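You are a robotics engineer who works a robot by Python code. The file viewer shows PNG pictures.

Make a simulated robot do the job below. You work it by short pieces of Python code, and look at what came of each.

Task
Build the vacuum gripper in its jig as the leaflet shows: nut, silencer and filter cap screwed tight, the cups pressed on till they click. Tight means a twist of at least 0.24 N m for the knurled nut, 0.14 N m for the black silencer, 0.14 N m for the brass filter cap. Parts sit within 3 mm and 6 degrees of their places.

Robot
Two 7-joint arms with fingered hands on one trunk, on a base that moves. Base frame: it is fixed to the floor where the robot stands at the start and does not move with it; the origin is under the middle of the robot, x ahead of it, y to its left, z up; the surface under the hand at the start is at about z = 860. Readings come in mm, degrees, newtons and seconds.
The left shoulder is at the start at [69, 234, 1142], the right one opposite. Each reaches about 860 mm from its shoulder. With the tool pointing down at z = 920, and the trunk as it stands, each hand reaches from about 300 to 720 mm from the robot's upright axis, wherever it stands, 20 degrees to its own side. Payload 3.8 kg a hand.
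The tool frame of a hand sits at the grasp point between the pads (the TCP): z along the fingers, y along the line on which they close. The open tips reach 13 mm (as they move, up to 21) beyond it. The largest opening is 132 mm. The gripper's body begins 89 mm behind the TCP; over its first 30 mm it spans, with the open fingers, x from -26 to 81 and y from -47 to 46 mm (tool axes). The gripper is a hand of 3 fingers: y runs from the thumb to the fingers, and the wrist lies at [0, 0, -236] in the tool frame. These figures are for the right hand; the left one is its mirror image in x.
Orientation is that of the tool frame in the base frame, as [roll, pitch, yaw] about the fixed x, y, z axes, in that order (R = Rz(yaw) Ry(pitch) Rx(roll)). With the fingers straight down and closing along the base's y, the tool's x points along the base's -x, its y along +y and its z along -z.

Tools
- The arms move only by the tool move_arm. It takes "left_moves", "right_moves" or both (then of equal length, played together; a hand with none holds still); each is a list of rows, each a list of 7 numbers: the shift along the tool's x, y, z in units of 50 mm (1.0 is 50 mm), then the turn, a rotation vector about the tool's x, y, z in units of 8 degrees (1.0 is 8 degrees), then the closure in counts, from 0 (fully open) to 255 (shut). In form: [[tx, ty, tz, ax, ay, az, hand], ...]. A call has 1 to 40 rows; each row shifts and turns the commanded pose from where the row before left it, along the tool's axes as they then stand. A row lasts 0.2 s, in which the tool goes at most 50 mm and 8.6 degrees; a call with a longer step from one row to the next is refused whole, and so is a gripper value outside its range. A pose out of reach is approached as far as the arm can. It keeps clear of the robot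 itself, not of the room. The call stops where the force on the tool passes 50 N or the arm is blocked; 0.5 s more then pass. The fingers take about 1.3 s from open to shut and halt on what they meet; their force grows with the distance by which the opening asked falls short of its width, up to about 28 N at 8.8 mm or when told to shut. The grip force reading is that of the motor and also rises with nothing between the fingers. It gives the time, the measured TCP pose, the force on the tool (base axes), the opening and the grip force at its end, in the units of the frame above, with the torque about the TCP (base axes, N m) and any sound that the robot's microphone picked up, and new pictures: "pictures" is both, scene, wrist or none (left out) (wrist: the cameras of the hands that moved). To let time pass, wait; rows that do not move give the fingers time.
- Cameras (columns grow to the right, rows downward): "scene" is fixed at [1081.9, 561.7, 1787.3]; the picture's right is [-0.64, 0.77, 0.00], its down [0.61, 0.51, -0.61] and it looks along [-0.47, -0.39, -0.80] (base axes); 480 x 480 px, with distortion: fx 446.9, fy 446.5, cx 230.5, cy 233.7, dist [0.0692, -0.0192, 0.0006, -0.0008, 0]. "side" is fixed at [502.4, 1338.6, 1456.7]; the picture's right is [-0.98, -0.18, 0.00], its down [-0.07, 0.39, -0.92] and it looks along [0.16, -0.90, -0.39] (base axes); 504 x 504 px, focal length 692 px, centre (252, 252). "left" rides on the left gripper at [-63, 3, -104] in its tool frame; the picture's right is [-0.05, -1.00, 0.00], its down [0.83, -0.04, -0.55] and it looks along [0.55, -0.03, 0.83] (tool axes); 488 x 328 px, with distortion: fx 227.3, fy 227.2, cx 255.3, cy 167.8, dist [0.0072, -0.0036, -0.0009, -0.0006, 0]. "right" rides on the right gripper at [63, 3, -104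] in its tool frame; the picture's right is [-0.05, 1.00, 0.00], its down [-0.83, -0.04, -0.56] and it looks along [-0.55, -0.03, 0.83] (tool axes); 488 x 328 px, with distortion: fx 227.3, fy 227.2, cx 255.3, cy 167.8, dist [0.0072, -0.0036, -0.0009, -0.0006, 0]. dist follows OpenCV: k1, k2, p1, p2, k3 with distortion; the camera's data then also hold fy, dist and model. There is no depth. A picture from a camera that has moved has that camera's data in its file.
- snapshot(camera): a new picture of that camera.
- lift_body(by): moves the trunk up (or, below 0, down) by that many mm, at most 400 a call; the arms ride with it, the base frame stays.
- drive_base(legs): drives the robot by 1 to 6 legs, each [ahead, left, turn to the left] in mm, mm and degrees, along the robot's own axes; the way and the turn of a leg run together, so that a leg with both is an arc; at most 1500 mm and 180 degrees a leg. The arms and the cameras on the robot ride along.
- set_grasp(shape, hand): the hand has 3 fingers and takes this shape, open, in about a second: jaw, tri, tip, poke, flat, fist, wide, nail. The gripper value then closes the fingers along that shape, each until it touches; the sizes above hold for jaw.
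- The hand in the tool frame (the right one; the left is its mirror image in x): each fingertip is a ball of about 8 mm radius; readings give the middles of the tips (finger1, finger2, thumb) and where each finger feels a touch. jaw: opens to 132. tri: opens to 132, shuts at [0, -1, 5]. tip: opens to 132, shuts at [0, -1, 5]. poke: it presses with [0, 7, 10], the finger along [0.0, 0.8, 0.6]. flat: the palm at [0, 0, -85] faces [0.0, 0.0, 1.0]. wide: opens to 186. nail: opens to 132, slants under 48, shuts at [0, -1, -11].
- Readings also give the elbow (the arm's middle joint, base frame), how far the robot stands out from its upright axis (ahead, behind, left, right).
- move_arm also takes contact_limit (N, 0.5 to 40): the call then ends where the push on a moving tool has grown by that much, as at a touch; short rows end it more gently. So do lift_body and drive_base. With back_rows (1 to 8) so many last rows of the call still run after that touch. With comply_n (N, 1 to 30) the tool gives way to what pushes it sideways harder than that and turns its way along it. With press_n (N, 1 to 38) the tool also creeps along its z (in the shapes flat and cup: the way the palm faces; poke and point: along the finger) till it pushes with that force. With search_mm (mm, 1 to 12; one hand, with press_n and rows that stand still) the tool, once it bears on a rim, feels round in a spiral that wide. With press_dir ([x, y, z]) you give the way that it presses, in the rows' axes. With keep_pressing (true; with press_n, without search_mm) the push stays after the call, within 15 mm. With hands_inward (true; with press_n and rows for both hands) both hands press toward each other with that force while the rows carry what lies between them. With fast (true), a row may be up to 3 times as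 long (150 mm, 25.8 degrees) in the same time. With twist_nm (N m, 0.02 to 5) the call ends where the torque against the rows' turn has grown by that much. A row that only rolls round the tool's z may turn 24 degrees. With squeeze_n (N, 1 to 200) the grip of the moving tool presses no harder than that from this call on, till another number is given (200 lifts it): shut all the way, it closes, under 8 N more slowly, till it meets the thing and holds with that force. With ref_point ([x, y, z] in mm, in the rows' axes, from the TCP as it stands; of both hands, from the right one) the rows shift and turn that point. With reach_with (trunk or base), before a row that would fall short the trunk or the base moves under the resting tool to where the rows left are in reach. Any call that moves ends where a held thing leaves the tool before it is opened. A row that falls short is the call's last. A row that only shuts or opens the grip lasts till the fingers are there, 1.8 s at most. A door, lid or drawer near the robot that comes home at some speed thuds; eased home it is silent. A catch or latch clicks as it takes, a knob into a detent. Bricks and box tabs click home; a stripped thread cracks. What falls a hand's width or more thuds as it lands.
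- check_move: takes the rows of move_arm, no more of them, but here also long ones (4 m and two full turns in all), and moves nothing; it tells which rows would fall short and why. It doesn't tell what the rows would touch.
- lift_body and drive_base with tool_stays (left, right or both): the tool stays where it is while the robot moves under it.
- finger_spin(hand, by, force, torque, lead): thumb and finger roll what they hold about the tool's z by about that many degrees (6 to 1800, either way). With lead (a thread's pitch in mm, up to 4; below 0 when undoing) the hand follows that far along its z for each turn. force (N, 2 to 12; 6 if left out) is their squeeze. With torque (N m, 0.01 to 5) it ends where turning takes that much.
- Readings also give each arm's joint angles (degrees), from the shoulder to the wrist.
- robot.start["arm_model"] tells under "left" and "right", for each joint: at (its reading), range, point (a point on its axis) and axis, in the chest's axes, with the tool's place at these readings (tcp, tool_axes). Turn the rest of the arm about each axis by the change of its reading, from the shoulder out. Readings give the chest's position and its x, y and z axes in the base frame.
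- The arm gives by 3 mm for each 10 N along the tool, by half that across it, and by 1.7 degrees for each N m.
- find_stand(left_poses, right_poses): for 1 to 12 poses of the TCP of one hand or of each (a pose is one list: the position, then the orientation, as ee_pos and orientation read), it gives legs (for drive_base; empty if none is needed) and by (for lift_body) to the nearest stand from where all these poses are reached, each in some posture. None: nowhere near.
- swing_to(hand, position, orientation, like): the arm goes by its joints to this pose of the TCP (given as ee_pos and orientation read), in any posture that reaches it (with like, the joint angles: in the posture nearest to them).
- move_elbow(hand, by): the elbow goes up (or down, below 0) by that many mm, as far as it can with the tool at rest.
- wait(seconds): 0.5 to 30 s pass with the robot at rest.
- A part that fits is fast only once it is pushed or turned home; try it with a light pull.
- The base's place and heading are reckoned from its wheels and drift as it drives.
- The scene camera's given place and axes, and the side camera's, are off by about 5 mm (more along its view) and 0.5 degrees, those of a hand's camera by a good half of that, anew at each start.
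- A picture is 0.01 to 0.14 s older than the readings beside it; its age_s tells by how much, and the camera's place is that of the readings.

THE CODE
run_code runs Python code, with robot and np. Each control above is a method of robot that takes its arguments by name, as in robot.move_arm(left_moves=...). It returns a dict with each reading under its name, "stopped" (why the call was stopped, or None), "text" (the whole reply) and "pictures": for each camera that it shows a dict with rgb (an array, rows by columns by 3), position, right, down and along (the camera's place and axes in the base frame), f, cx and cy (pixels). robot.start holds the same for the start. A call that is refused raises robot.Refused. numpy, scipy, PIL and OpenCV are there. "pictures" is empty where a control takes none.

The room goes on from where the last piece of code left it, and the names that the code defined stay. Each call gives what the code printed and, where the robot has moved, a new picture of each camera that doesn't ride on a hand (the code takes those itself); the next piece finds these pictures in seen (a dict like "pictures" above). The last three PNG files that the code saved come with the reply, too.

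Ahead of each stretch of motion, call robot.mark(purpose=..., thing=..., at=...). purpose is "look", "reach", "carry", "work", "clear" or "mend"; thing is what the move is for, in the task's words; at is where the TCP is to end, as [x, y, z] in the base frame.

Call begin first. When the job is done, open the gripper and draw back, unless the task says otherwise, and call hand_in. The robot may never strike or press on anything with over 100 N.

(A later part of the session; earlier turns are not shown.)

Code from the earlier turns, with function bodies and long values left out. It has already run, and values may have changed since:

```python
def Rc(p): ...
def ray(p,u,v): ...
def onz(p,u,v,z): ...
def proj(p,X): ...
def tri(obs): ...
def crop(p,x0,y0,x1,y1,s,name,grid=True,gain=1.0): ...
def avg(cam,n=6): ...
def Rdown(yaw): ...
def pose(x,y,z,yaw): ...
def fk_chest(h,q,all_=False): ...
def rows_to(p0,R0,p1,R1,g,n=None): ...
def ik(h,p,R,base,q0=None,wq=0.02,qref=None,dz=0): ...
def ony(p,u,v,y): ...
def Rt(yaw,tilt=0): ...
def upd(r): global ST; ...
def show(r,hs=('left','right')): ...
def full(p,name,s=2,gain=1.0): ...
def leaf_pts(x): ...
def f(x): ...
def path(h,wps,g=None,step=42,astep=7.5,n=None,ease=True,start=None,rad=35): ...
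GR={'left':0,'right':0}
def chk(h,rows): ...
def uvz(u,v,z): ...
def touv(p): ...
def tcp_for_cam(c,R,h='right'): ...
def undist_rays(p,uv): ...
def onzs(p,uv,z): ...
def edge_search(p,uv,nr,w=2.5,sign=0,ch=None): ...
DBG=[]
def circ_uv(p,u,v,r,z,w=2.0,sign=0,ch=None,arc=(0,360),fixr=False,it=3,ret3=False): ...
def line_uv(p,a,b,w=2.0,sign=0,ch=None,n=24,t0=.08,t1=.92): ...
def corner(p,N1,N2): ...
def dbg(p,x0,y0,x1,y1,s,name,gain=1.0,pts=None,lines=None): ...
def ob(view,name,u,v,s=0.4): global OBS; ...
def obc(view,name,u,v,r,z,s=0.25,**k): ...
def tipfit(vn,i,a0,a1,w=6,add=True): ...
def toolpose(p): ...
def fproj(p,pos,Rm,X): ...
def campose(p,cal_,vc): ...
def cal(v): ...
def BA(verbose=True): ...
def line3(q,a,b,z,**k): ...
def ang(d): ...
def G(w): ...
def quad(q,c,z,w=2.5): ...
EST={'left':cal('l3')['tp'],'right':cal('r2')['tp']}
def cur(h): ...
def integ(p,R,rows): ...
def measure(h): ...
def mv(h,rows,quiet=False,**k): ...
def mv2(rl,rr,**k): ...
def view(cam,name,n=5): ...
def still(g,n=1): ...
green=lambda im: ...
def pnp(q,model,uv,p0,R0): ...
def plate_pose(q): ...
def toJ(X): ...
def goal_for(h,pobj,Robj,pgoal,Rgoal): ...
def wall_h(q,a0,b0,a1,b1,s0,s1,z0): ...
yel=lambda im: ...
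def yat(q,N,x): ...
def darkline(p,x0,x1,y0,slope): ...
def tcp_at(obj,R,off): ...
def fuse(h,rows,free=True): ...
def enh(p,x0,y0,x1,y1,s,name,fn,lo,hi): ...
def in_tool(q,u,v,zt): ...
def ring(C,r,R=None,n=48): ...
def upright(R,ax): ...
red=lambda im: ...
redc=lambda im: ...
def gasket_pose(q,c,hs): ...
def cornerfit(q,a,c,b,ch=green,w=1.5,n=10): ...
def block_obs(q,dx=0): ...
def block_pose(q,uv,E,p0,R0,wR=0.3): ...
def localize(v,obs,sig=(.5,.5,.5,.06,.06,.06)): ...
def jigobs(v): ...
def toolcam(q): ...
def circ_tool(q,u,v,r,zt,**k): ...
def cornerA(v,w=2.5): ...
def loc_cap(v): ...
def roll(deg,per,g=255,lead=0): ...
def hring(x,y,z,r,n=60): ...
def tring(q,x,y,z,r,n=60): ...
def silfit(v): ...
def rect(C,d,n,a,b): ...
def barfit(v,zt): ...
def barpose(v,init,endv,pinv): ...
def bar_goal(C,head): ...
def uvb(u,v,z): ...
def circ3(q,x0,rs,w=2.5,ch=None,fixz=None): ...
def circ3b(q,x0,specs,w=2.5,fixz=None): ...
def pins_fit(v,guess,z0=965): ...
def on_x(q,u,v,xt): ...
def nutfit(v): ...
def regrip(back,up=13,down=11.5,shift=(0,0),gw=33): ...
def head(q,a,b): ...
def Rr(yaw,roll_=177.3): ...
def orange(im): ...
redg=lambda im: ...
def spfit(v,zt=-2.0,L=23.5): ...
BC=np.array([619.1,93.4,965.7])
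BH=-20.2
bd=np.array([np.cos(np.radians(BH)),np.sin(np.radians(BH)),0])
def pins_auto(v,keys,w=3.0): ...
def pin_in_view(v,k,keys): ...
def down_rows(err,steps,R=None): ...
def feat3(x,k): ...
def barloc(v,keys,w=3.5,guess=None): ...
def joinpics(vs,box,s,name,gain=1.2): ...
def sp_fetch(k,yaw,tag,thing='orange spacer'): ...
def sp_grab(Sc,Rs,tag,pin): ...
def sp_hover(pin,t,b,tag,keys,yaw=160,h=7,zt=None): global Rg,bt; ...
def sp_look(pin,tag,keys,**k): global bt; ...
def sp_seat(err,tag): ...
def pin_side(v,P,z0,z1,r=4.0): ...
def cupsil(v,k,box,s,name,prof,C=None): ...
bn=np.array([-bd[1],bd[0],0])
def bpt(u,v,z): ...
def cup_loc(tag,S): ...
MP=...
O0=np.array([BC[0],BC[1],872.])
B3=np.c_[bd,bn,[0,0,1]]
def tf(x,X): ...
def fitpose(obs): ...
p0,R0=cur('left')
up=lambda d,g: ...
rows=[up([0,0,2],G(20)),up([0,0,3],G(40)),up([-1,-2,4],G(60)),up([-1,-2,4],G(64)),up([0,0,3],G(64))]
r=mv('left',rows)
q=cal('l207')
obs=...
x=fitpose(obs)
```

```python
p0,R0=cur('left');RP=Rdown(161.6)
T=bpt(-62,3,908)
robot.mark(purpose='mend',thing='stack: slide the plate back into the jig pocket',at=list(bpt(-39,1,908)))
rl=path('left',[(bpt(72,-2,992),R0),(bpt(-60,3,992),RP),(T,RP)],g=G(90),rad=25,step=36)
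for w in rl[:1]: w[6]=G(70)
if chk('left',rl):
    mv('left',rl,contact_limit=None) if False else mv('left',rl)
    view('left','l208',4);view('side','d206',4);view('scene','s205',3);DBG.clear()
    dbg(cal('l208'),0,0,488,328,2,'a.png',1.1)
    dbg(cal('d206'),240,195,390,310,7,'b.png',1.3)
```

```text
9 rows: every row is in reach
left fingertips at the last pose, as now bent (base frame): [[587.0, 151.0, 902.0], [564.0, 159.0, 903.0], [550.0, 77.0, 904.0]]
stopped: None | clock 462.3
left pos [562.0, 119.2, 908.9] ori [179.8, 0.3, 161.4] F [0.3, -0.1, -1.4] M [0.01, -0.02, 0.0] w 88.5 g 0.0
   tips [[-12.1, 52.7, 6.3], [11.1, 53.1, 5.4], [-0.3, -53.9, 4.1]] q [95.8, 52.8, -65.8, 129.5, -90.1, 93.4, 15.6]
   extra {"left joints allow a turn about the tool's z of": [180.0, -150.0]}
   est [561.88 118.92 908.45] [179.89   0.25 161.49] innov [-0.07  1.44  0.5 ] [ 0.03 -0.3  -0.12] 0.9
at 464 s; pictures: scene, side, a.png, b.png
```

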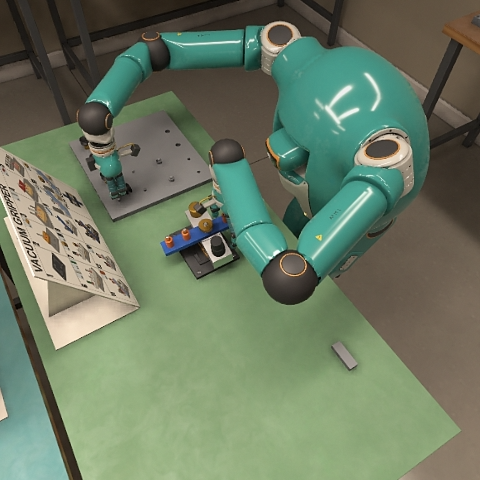

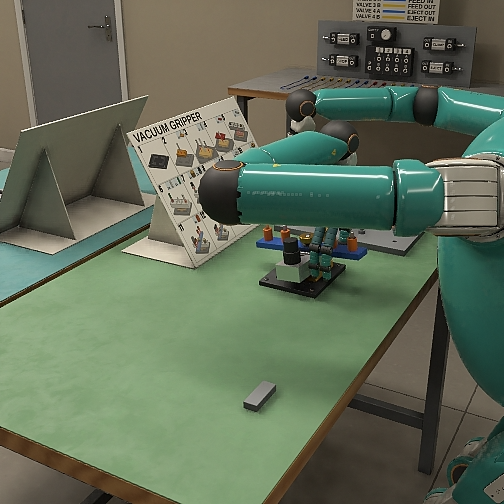

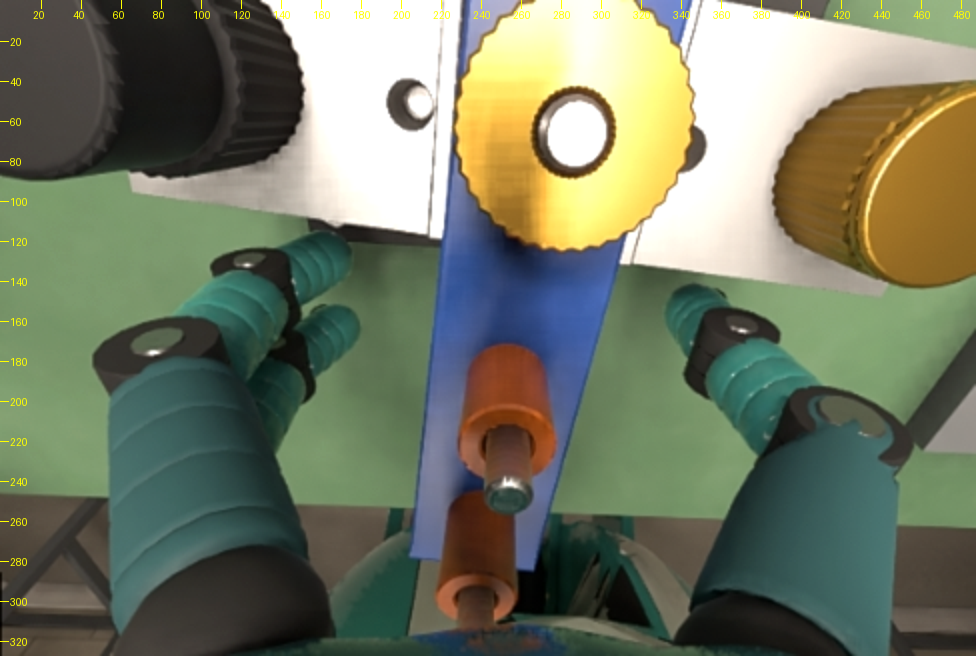

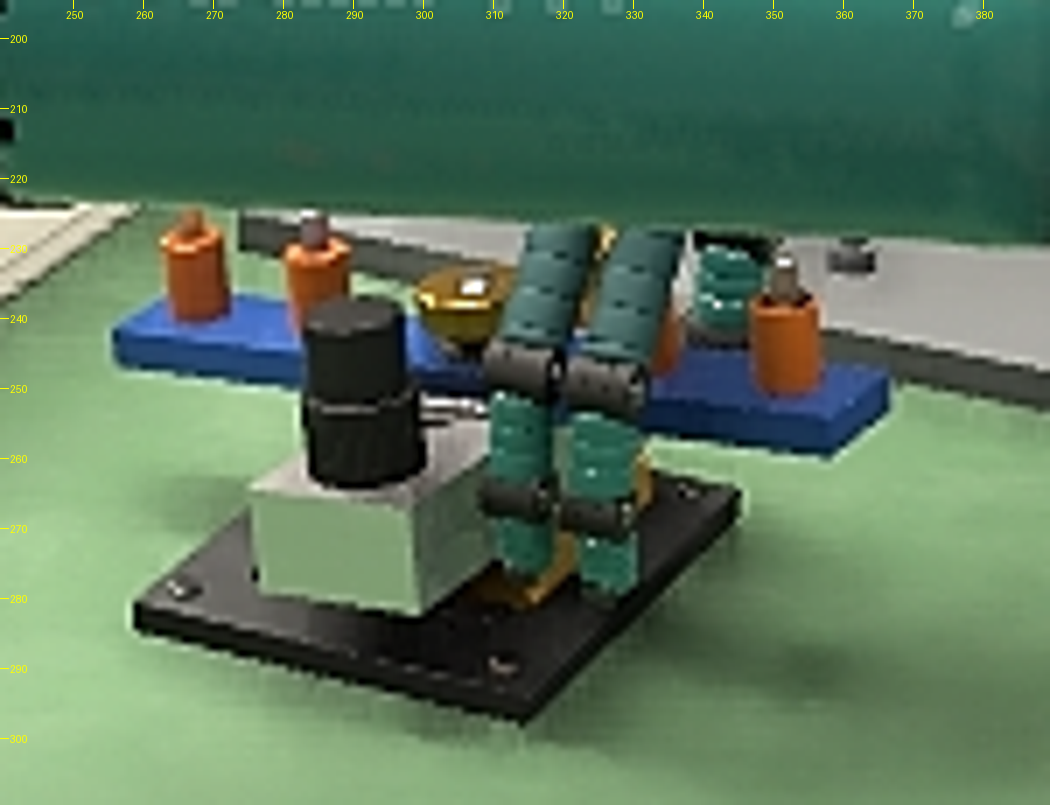

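```python
def wrows(h,ds,g=None):
    R=cur(h)[1];return [[*(R.inv().apply(d)/50),0,0,0,GR[h] if g is None else g] for d in ds]
def uvz(p): return np.round([(p-BC)@bd,(p-BC)@bn,p[2]],1)
def Fuv(r,h): F=np.array(r[h+'_ft_force']);M=np.array(r[h+'_moment']);return (B3.T@F).round(1),(B3.T@M).round(2)
print(uvz(cur('left')[0]))
r=mv('left',wrows('left',[bd*4]*2+[bd*2.5]*6),contact_limit=14)
print(uvz(cur('left')[0]),Fuv(r,'left'))
view('left','l209',3);view('side','d207',4);view('scene','s206',3);DBG.clear()
dbg(cal('l209'),0,0,488,328,2,'a.png',1.1)
dbg(cal('d207'),240,195,390,310,7,'b.png',1.3)
dbg(cal('s206'),145,195,265,290,9,'c.png',1.3)
```

```text
[-62.5   4.2 908.4]
stopped: None | clock 468.5
left pos [581.1, 110.4, 906.7] ori [179.9, -0.1, 161.7] F [-6.0, 2.1, -1.4] M [0.0, 0.03, 0.11] w 89.8 g 0.1
   tips [[-11.7, 52.8, 5.7], [11.1, 53.1, 5.4], [-0.3, -53.9, 4.1]] q [95.5, 53.0, -65.7, 125.3, -90.2, 93.3, 11.3]
   extra {'left_touch': [[-17.0, 53.7, 4.7], None, [-7.5, -54.8, 5.2]], "left joints allow a turn about the tool's z of": [180.0, -160.0]}
   est [581.25 110.05 907.18] [179.89  -0.07 161.67] innov [-2.22 -0.92 -1.26] [0.1  0.3  0.18] 1.0
[-41.3   2.6 907.2] (array([-6.4, -0.1, -1.4]), array([-0.01,  0.03,  0.11]))
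at 470 s; pictures: scene, side, a.png, b.png, c.png
```

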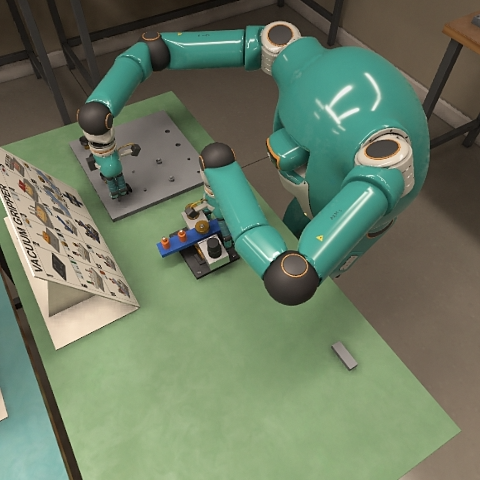

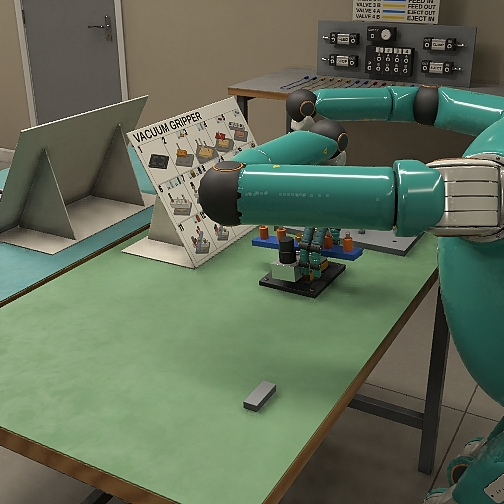

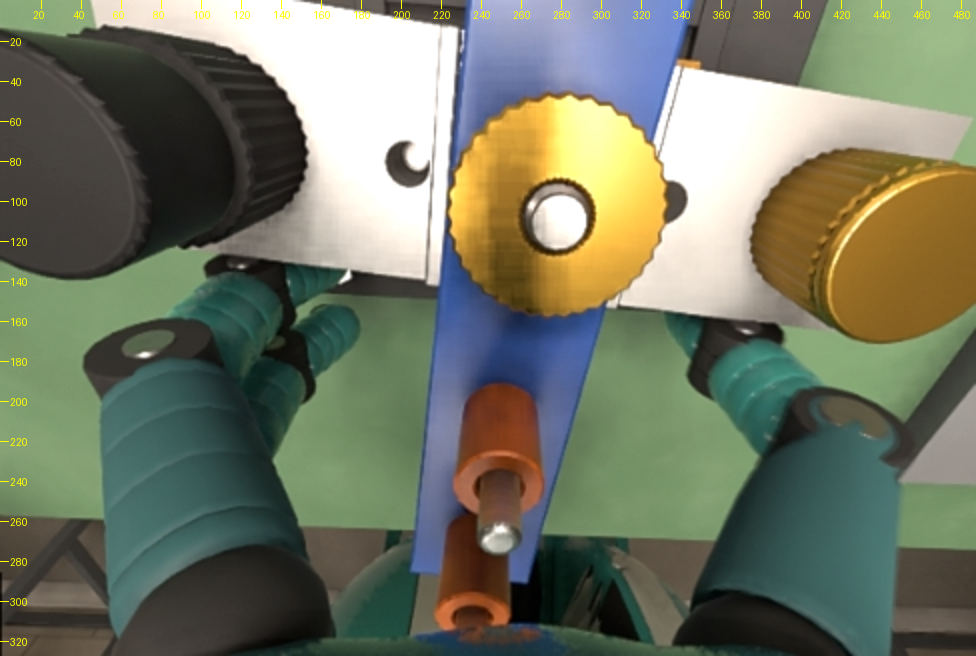

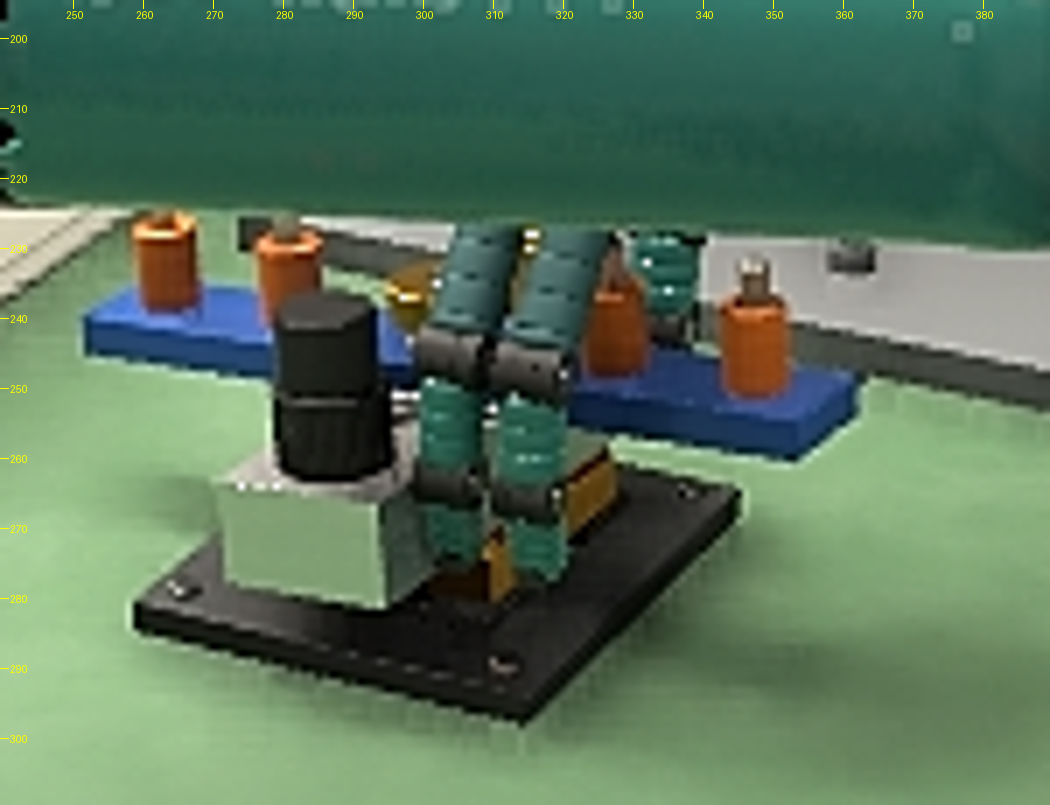

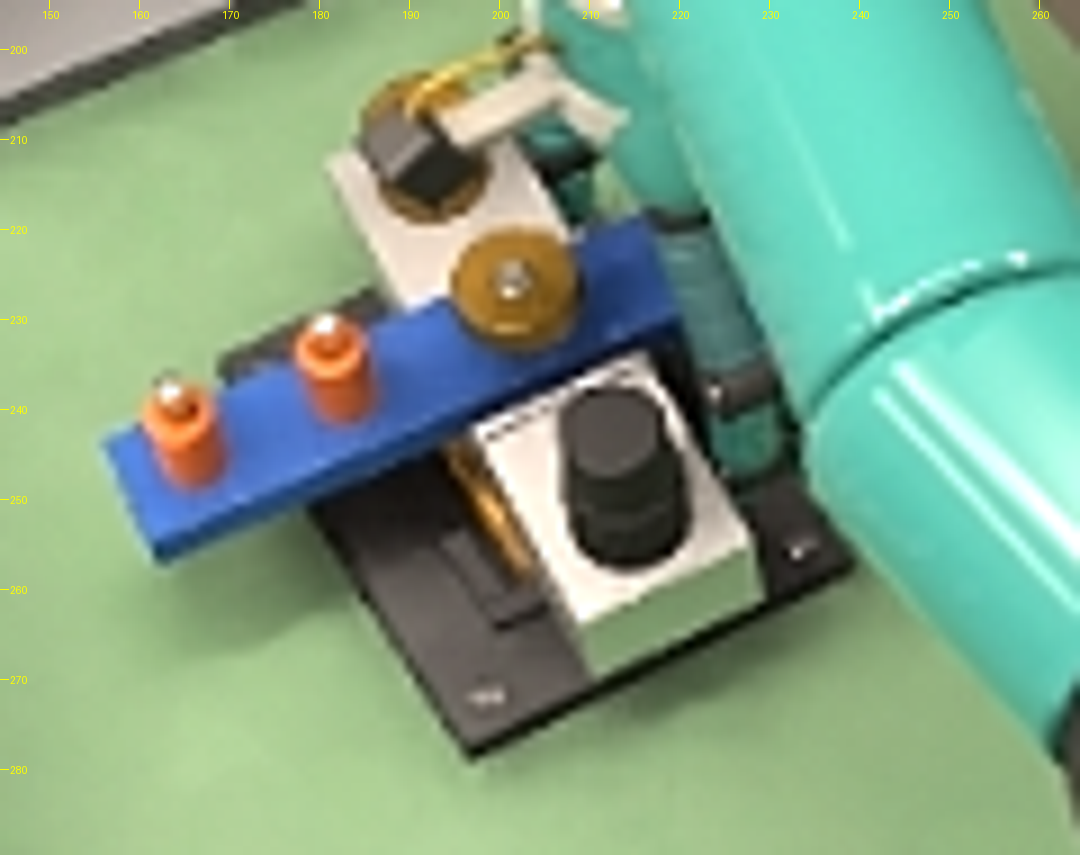

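```python
r=mv('left',wrows('left',[bd*2]*3+[bd*1.2]*3),contact_limit=7)
print(uvz(cur('left')[0]),Fuv(r,'left'))
view('left','l210',3);view('side','d208',4);view('scene','s207',3);DBG.clear()
dbg(cal('l210'),0,0,488,328,2,'a.png',1.1)
dbg(cal('d208'),240,195,390,310,7,'b.png',1.3)
dbg(cal('s207'),145,195,265,290,9,'c.png',1.3)
```

```text
stopped: stopped in row 6 (left hand): the force on the tool changed by as much as was asked; the commanded pose now lies on the row's line, as far along as the tool got | clock 474.4
left pos [587.5, 108.0, 907.6] ori [179.9, -0.4, 161.9] F [-3.3, 0.4, 0.8] M [-0.04, 0.0, 0.08] w 91.7 g 0.1
   tips [[-11.9, 52.7, 6.2], [11.1, 53.1, 5.4], [0.2, -54.2, 5.6]] q [95.4, 52.9, -65.6, 124.0, -90.1, 93.4, 10.3]
   extra {'left_touch': [[-18.4, 53.2, 5.8], None, [-7.9, -55.1, 5.2]], "left joints allow a turn about the tool's z of": [180.0, -160.0], 'stopped in row 6 (left hand)': "the force on the tool changed by as much as was asked; the commanded pose now lies on the row's line, as far along as the tool got"}
   est [587.48 108.03 907.66] [179.95  -0.38 161.85] innov [-2.78  1.3   0.48] [0.03 0.32 0.19] 1.0
[-34.7   2.8 907.7] (array([-3.2, -0.8,  0.8]), array([-0.04, -0.01,  0.08]))
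at 476 s; pictures: scene, side, a.png, b.png, c.png
```

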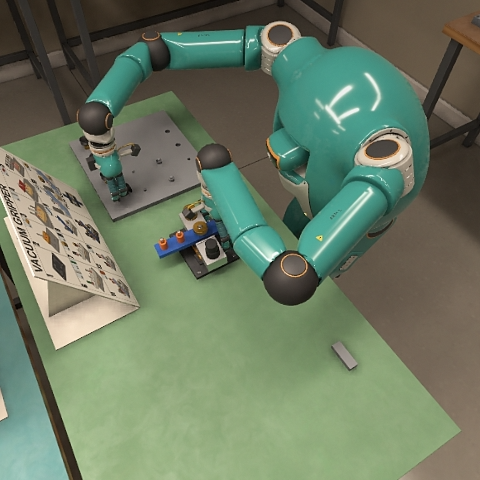

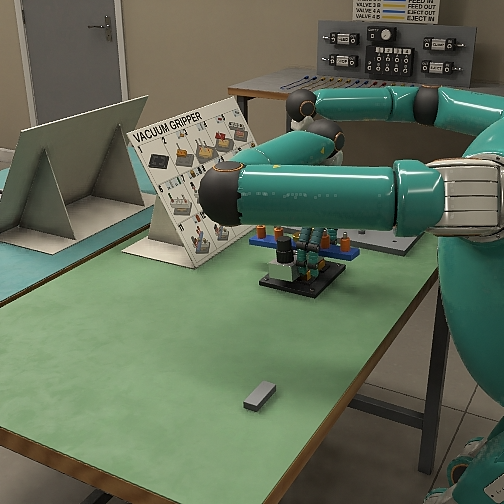

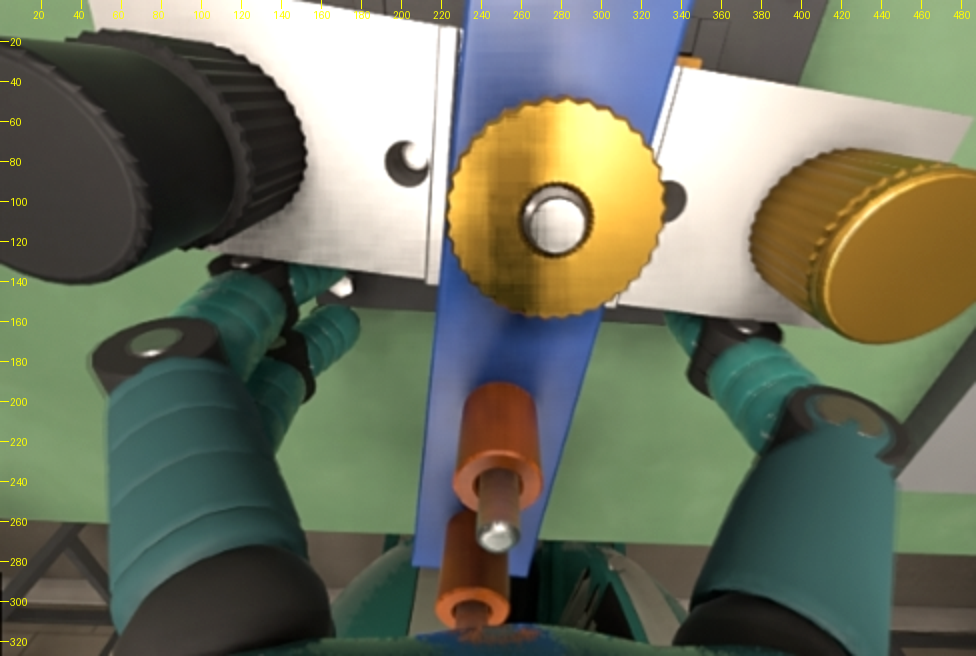

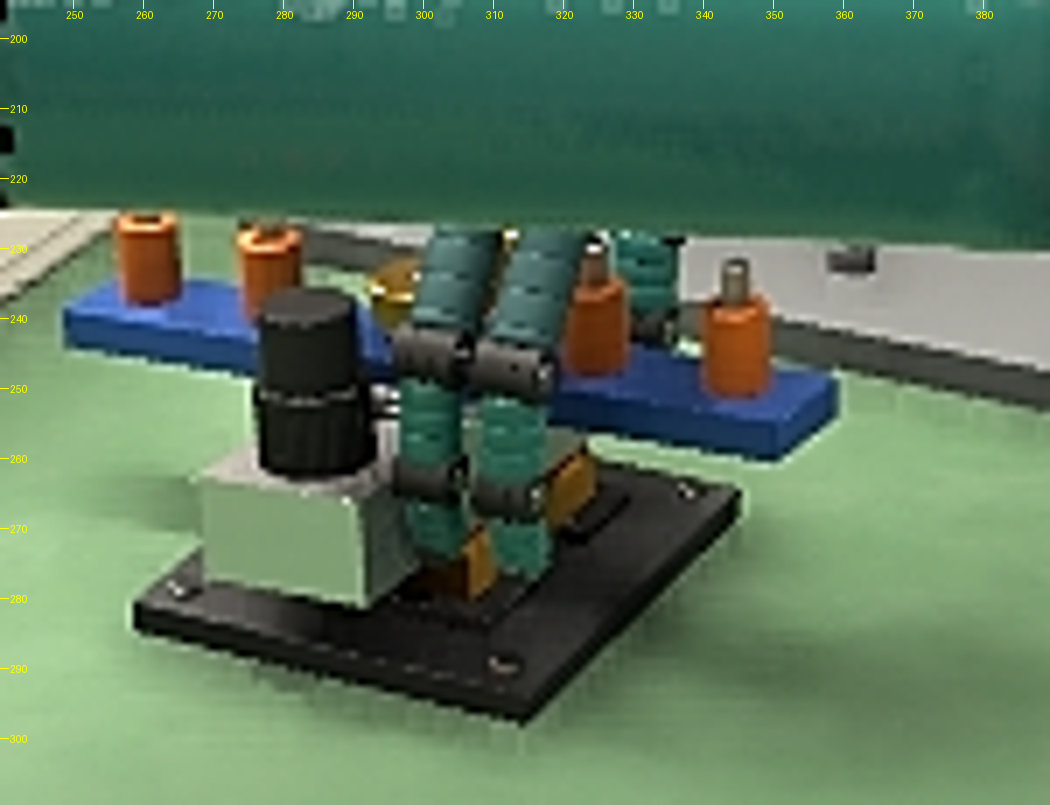

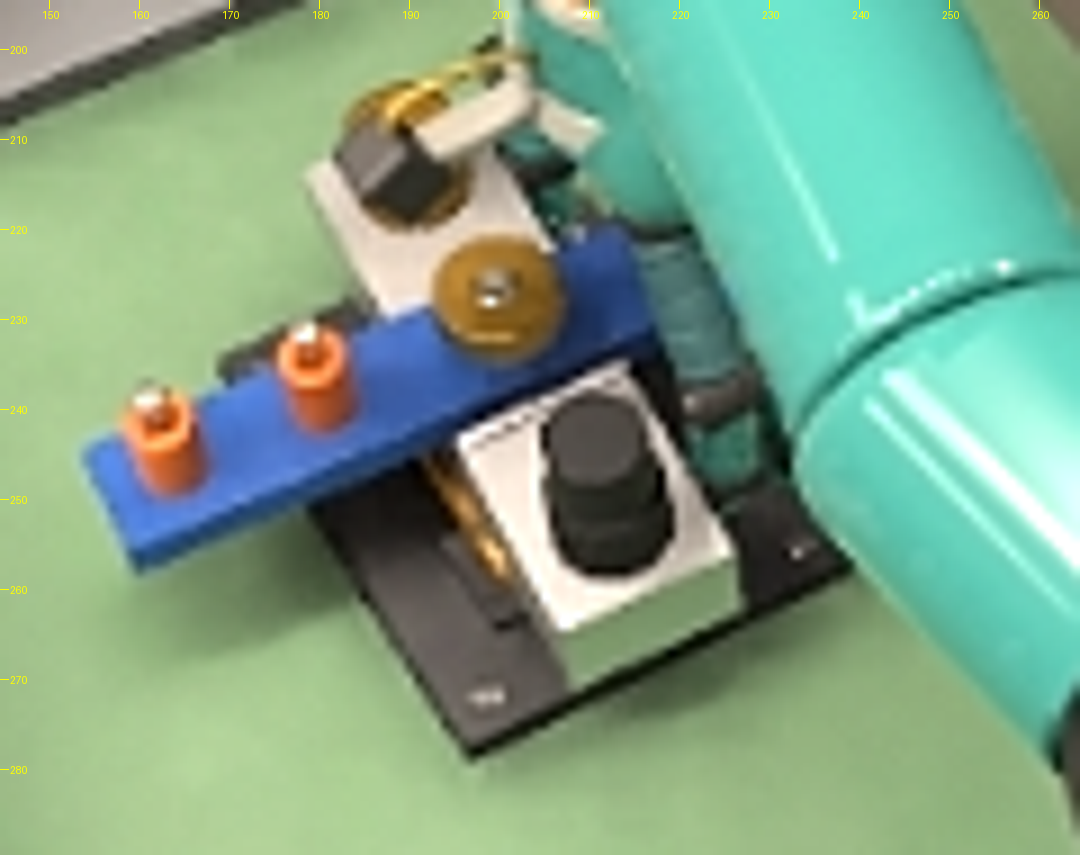

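```python
view('side','d209',10);view('scene','s208',10);view('left','l211',6);DBG.clear()
joinpics(['d200','d209'],(285,250,340,295),10,'a.png',1.9)
joinpics(['s200','s208'],(180,238,220,278),13,'b.png',1.7)
dbg(cal('l211'),300,0,420,70,9,'c.png',1.7)
obs=[('s207','P4',161,238.7),('s207','P3',178.5,231.5),('s207','cR',153.6,244.5),('s207','stud',199,227),('d208','P1',344.4,232.4),('d208','P2',324.2,230),('d208','cL',248.5,238.5),('d208','nL',350.5,254.5),('d208','nR',359,248)]
x=fitpose(obs)
```

```text
shift u,v,z [-1.5  0.2  0.5] rot about u,v,z [-0.4  5.5 -4.5] cam [0. 0. 0.]
[ 0.3 -0.   0.2 -0.2 -0.1  0.1 -0.3 -0.5 -0.1  0.  -0.2 -0.3 -0.1  0.2 -0.2  0.2  0.2  0.1  0.   0.   0. ]
at 482 s; pictures: a.png, b.png, c.png
```

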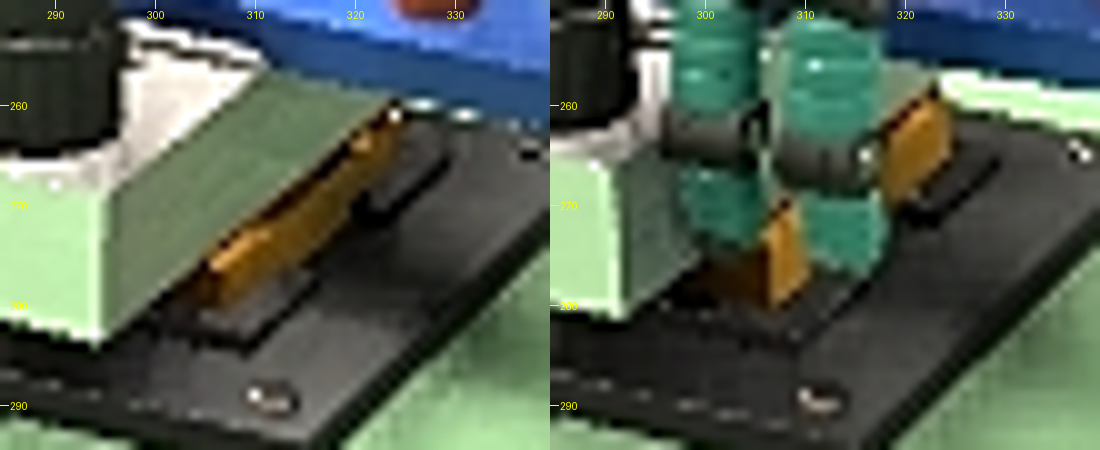

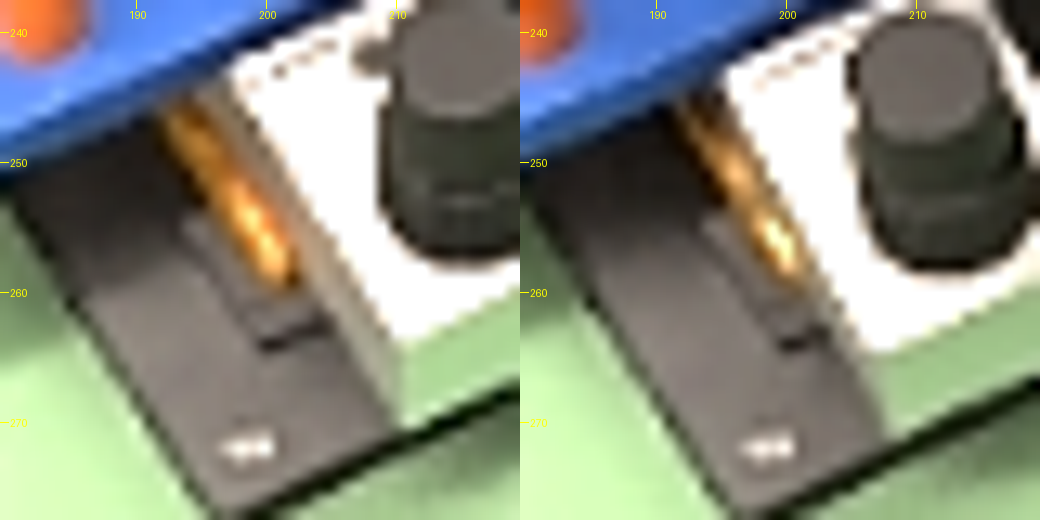

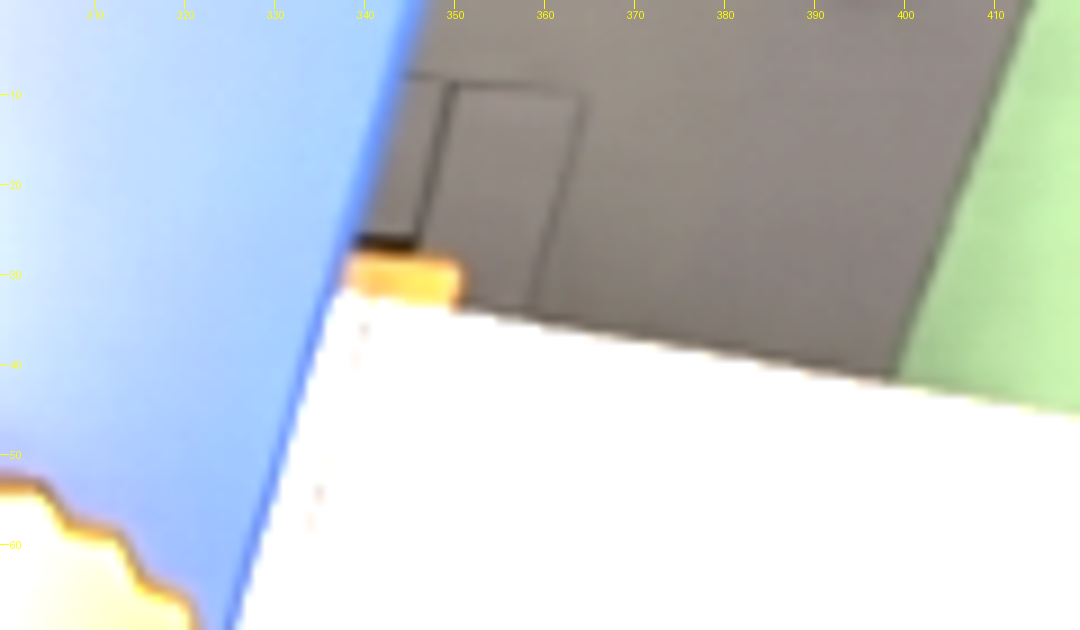

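```python
rows=[[0,0,0,0,0,-0.6/8,GR['left']]]*4
r=mv('left',rows,contact_limit=7,ref_point=[-12,53,0])
print(uvz(cur('left')[0]),Fuv(r,'left'))
view('side','d210',6);view('scene','s209',4);view('left','l212',4);DBG.clear()
joinpics(['d209','d210'],(265,225,365,295),6,'a.png',1.5)
joinpics(['l211','l212'],(300,0,420,70),5,'c.png',1.7)
```

```text
stopped: None | clock 485.6
left pos [587.4, 107.5, 907.5] ori [179.9, -0.2, 163.6] F [-10.7, 3.7, 0.3] M [-0.12, 0.03, -0.22] w 89.8 g 0.0
   tips [[-12.3, 53.1, 5.6], [11.1, 53.1, 5.4], [0.2, -54.2, 5.6]] q [95.4, 52.7, -65.7, 123.9, -90.3, 93.4, 12.0]
   extra {'left_touch': [[-17.5, 54.0, 1.9], None, [-6.8, -57.1, -4.9]], "left joints allow a turn about the tool's z of": [180.0, -160.0]}
   est [586.53 107.25 907.35] [179.9   -0.18 163.57] innov [-0.95 -0.78 -0.31] [-0.02 -0.2  -0.69] 1.0
[-35.4   1.8 907.3] (array([-11.3,  -0.2,   0.3]), array([-0.12, -0.01, -0.22]))
at 488 s; pictures: scene, side, a.png, c.png
```

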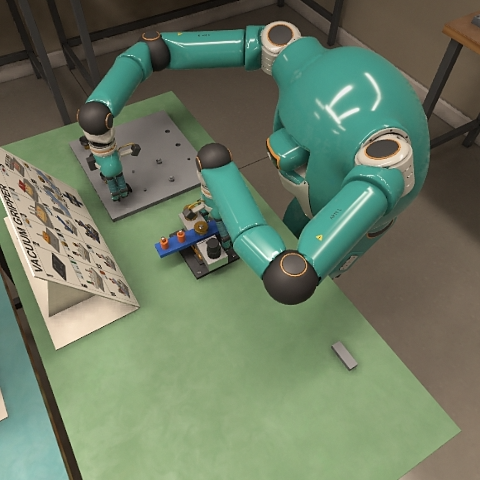

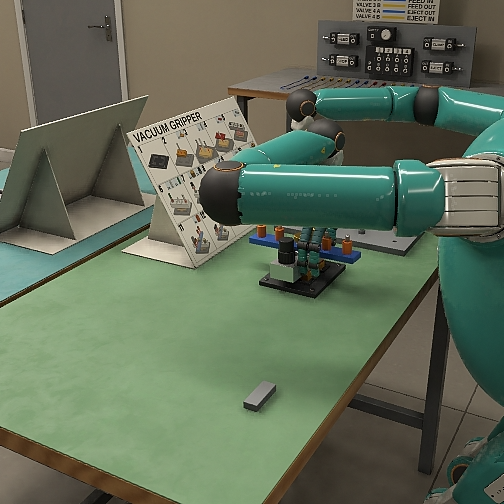

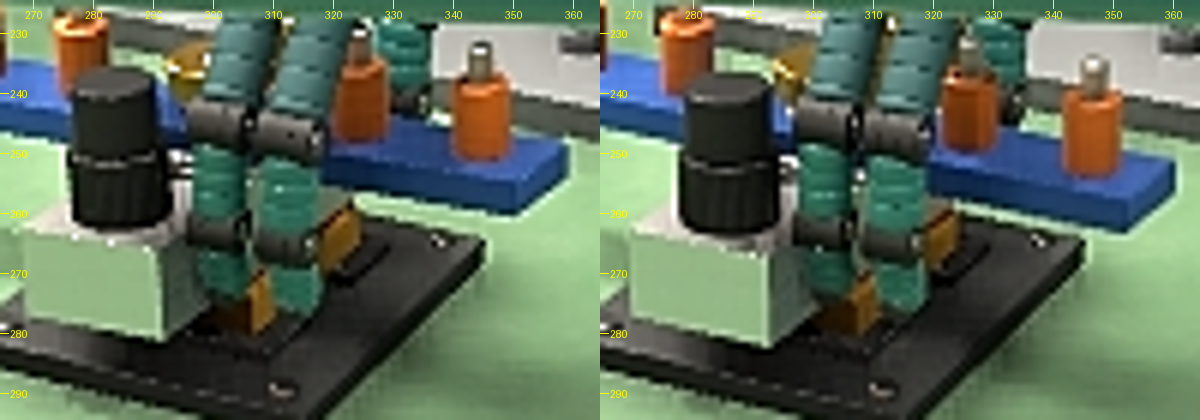

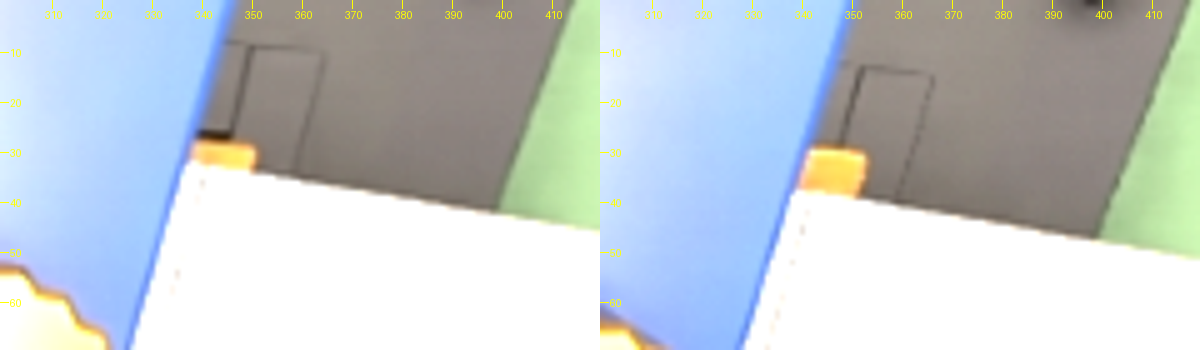

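```python
Z=np.array([0,0,1.])
rows=wrows('left',[-bd*0.8-Z*1.0]*3)
for w in rows: w[5]=-0.4/8
r=mv('left',rows+still(GR['left'],1))
print(uvz(cur('left')[0]),Fuv(r,'left'))
view('side','d211',6);view('scene','s210',4);view('left','l213',4);DBG.clear()
joinpics(['d200','d211'],(265,225,365,295),6,'a.png',1.5)
dbg(cal('l213'),0,0,488,328,2,'b.png',1.0)
dbg(cal('s210'),145,195,265,290,9,'c.png',1.3,pts=[proj(cal('s210'),MP[k])[0] for k in('P3','P4','cR','cL')])
```

```text
stopped: None | clock 491.4
left pos [586.8, 108.3, 905.2] ori [179.8, -0.1, 164.7] F [-4.8, 3.8, 0.2] M [-0.02, -0.02, -0.19] w 91.4 g 0.0
   tips [[-12.1, 54.1, 5.4], [11.1, 53.1, 5.4], [0.5, -53.6, 4.3]] q [95.1, 53.0, -65.8, 124.3, -90.6, 93.3, 13.2]
   extra {'left_touch': [[-17.1, 54.9, -1.8], None, [-6.1, -61.6, -6.1]], "left joints allow a turn about the tool's z of": [180.0, -160.0]}
   est [587.23 109.03 905.4 ] [179.8   -0.1  164.68] innov [2.97 0.96 1.05] [ 0.07 -0.1  -0.09] 1.0
[-35.3   3.7 905.4] (array([-5.8,  1.9,  0.2]), array([-0.01, -0.03, -0.19]))
at 494 s; pictures: scene, side, a.png, b.png, c.png
```

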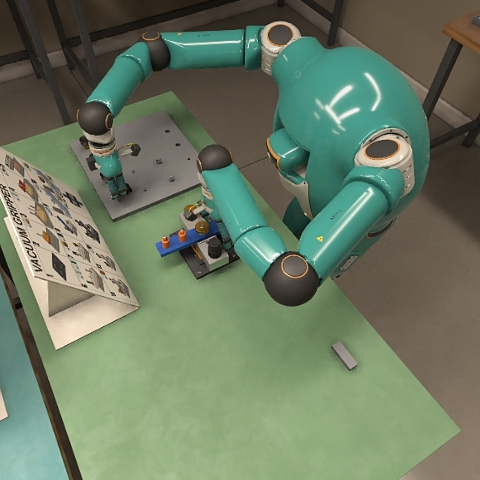

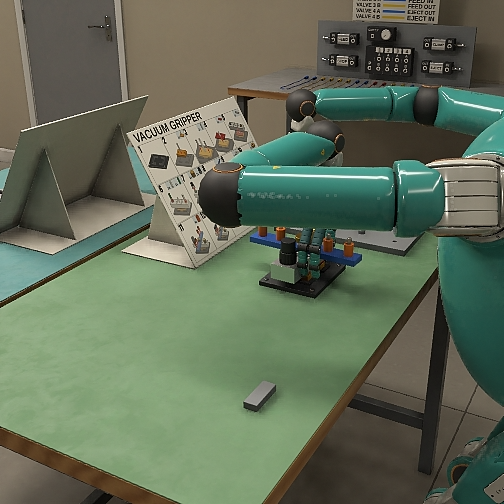

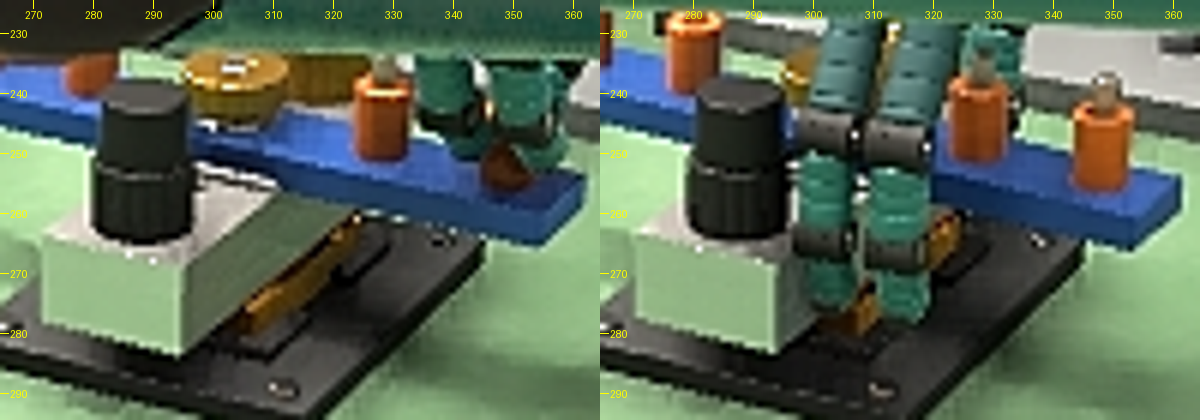

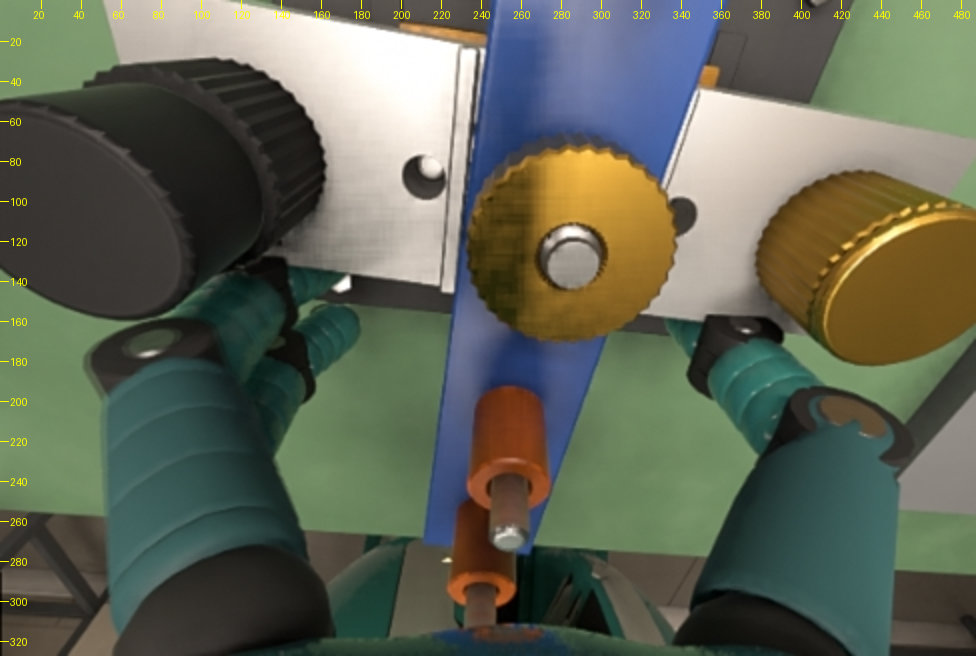

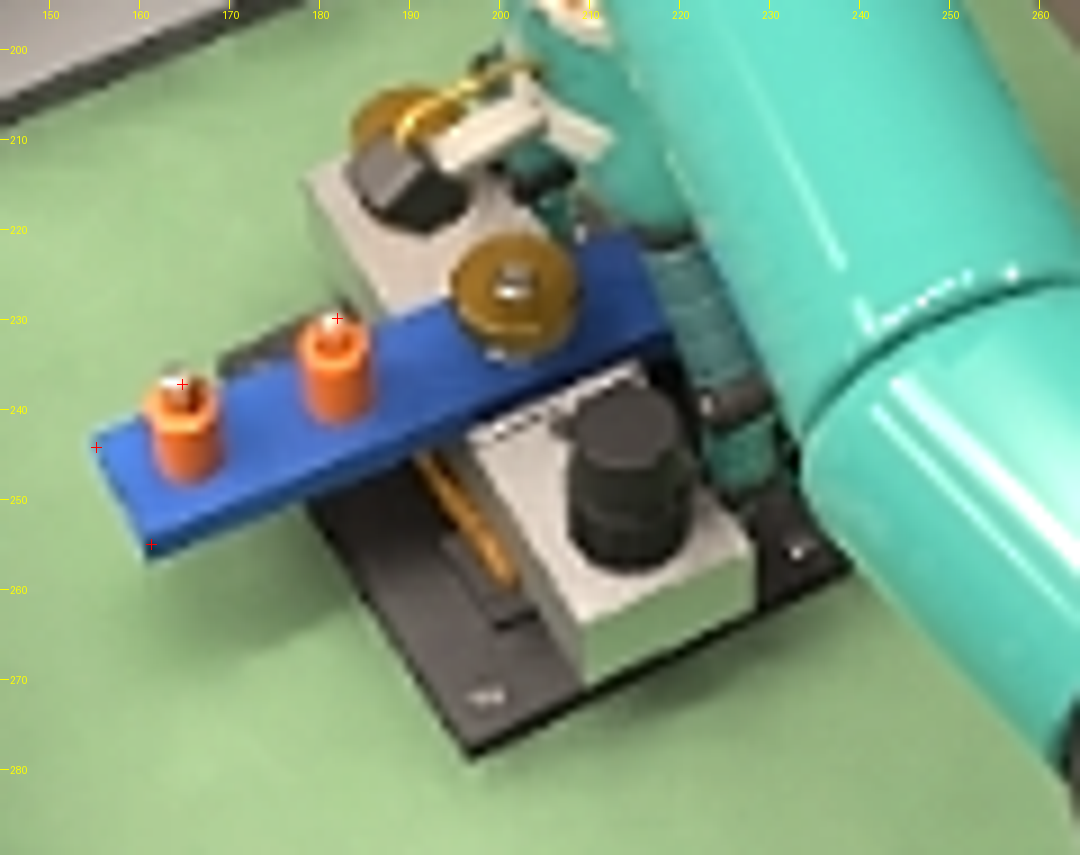

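```python
obs=[('s210','P4',163.8,237.2),('s210','P3',181,229.9),('s210','cR',154.6,243),('s210','stud',201.5,226),('d211','P1',348.6,237.2),('d211','P2',327.8,232.7),('d211','nL',353,259.5),('d211','nR',361.3,253)]
x=fitpose(obs)
q=cal('l213');DBG.clear()
for nm,u,v,z in[('p2',253.5,268,964.5),('stud',285.5,129,952),('hL',211,88,918.2),('blk nearL',220,141,918.2),('blk farL',230,21,918.2),('barNL',211.5,271,931),('barNR',264,276,931)]:
    print(nm,uvz(onz(q,u,v,z)))
def edge_line(q,a,b,z,n=20,w=3,ch=None,sign=0):
    uv=np.linspace(a,b,n);t=np.array(b,float)-a;nr=np.array([t[1],-t[0]])/np.linalg.norm(t)
    e,s=edge_search(q,uv,np.tile(nr,(n,1)),w,sign,ch);DBG.append((id(q['rgb']),e));X=onzs(q,e,z);c=X.mean(0);d=np.linalg.svd((X-c)[:,:2])[2][0]
    return uvz(c),(np.degrees(np.arctan2(d[1],d[0]))-BH+45)%90-45
print('bar L',edge_line(q,(241,10),(213,260),931),'bar R',edge_line(q,(302,170),(268,265),931))
print('block far R',edge_line(q,(355,44.5),(480,65),918.2),'block near L',edge_line(q,(150,133),(216,141),918.2))
print('plate far L',edge_line(q,(203,11.5),(240,17),884.7),'jig near',edge_line(q,(165,151),(222,155),870.7))
dbg(q,100,0,488,290,3,'a.png',1.0)
```

```text
shift u,v,z [-0.9  0.6 -1.1] rot about u,v,z [ 0.   1.1 -3. ] cam [0. 0. 0.]
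[ 0.  -0.4  0.3  0.   0.2  0.2 -0.6 -0.1 -0.4 -0.2 -0.3 -0.   0.2  0.2  0.3  0.1  0.   0.   0. ]
p2 [-51.2   2.3 964.5]
stud [  2.7  -0.4 952. ]
hL [  2.5  27.7 918.2]
blk nearL [-21.9  22.7 918.2]
blk farL [ 27.2  21.5 918.2]
barNL [-109.9   22.   931. ]
barNR [-111.1  -12.6  931. ]
bar L (array([-19.7,  18.8, 931. ]), np.float64(-1.9597774242492676)) bar R (array([-58., -15., 931.]), np.float64(-2.920601252813441))
block far R (array([ 25.6, -52.4, 918.2]), np.float64(-1.0819854428722522)) block near L (array([-22.4,  40.2, 918.2]), np.float64(-1.0650708956144257))
plate far L (array([ 28.6,  28.7, 884.7]), np.float64(1.4871753292167114)) jig near (array([-59.8,  46.2, 870.7]), np.float64(1.3641054713358898))
at 494 s; pictures: a.png
```

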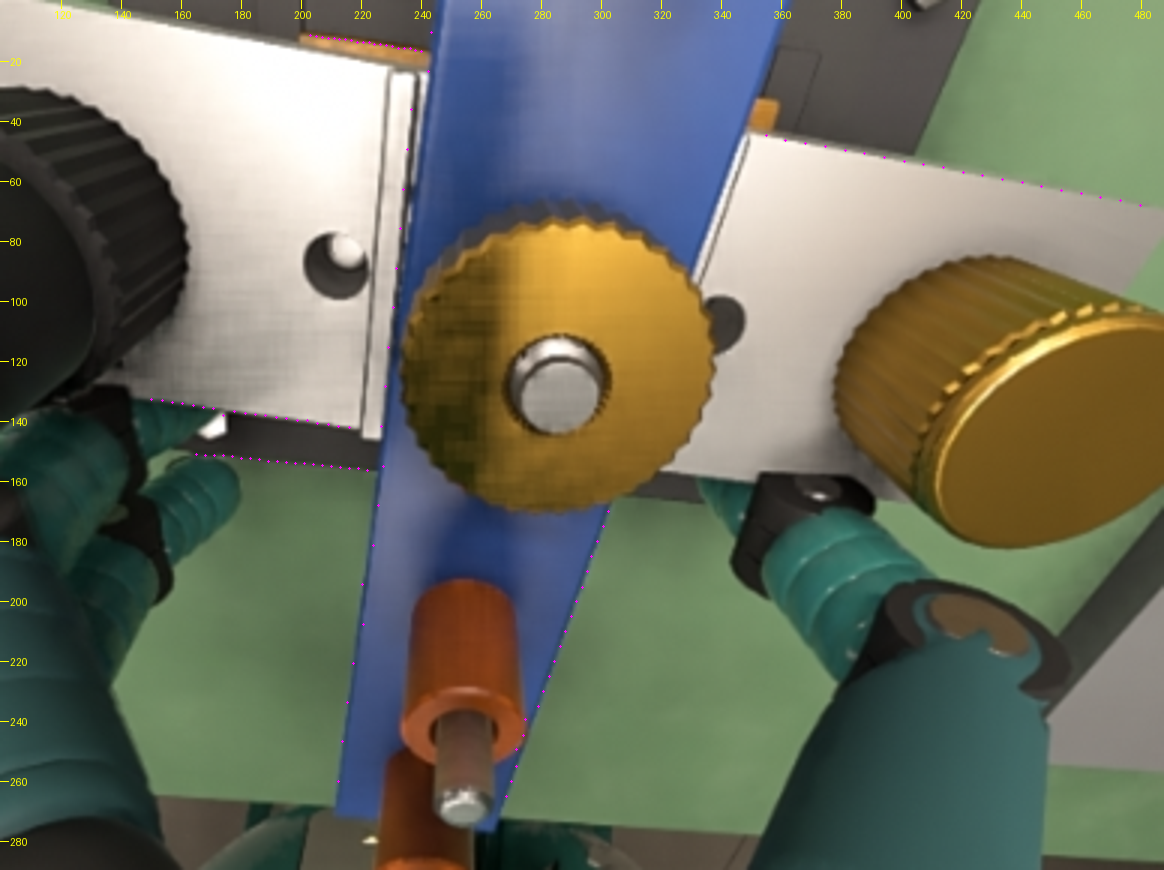

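```python
rows=wrows('left',[-Z*0.3]*5)
for w in rows: w[5]=-0.8/8
r=mv('left',rows+still(GR['left'],1),contact_limit=12)
print(uvz(cur('left')[0]),Fuv(r,'left'))
view('side','d212',6);view('scene','s211',4);view('left','l214',4);DBG.clear()
joinpics(['d200','d212'],(265,225,365,295),6,'a.png',1.5)
dbg(cal('l214'),100,0,488,290,3,'b.png',1.0)
dbg(cal('s211'),145,195,265,290,9,'c.png',1.3,pts=[proj(cal('s211'),MP[k])[0] for k in('P3','P4','cR','cL')])
```

```text
stopped: None | clock 497.5
left pos [584.2, 109.3, 904.1] ori [-179.7, -0.3, 167.6] F [-8.8, 6.1, 3.6] M [-0.24, 0.05, -0.66] w 90.4 g 0.0
   tips [[-12.1, 54.1, 5.4], [11.1, 53.1, 5.4], [0.5, -53.6, 4.3]] q [94.6, 53.1, -65.6, 124.6, -90.8, 92.8, 16.1]
   extra {'left_touch': [None, None, [-5.6, -62.5, 2.3]], "left joints allow a turn about the tool's z of": [190.0, -150.0]}
   est [584.33 109.78 903.87] [-179.68   -0.3   167.69] innov [-2.91  0.75 -0.03] [-0.47  0.31 -0.99] 1.0
[-38.3   3.4 903.9] (array([-10.4,   2.7,   3.6]), array([-0.24, -0.04, -0.66]))
at 500 s; pictures: scene, side, a.png, b.png, c.png
```

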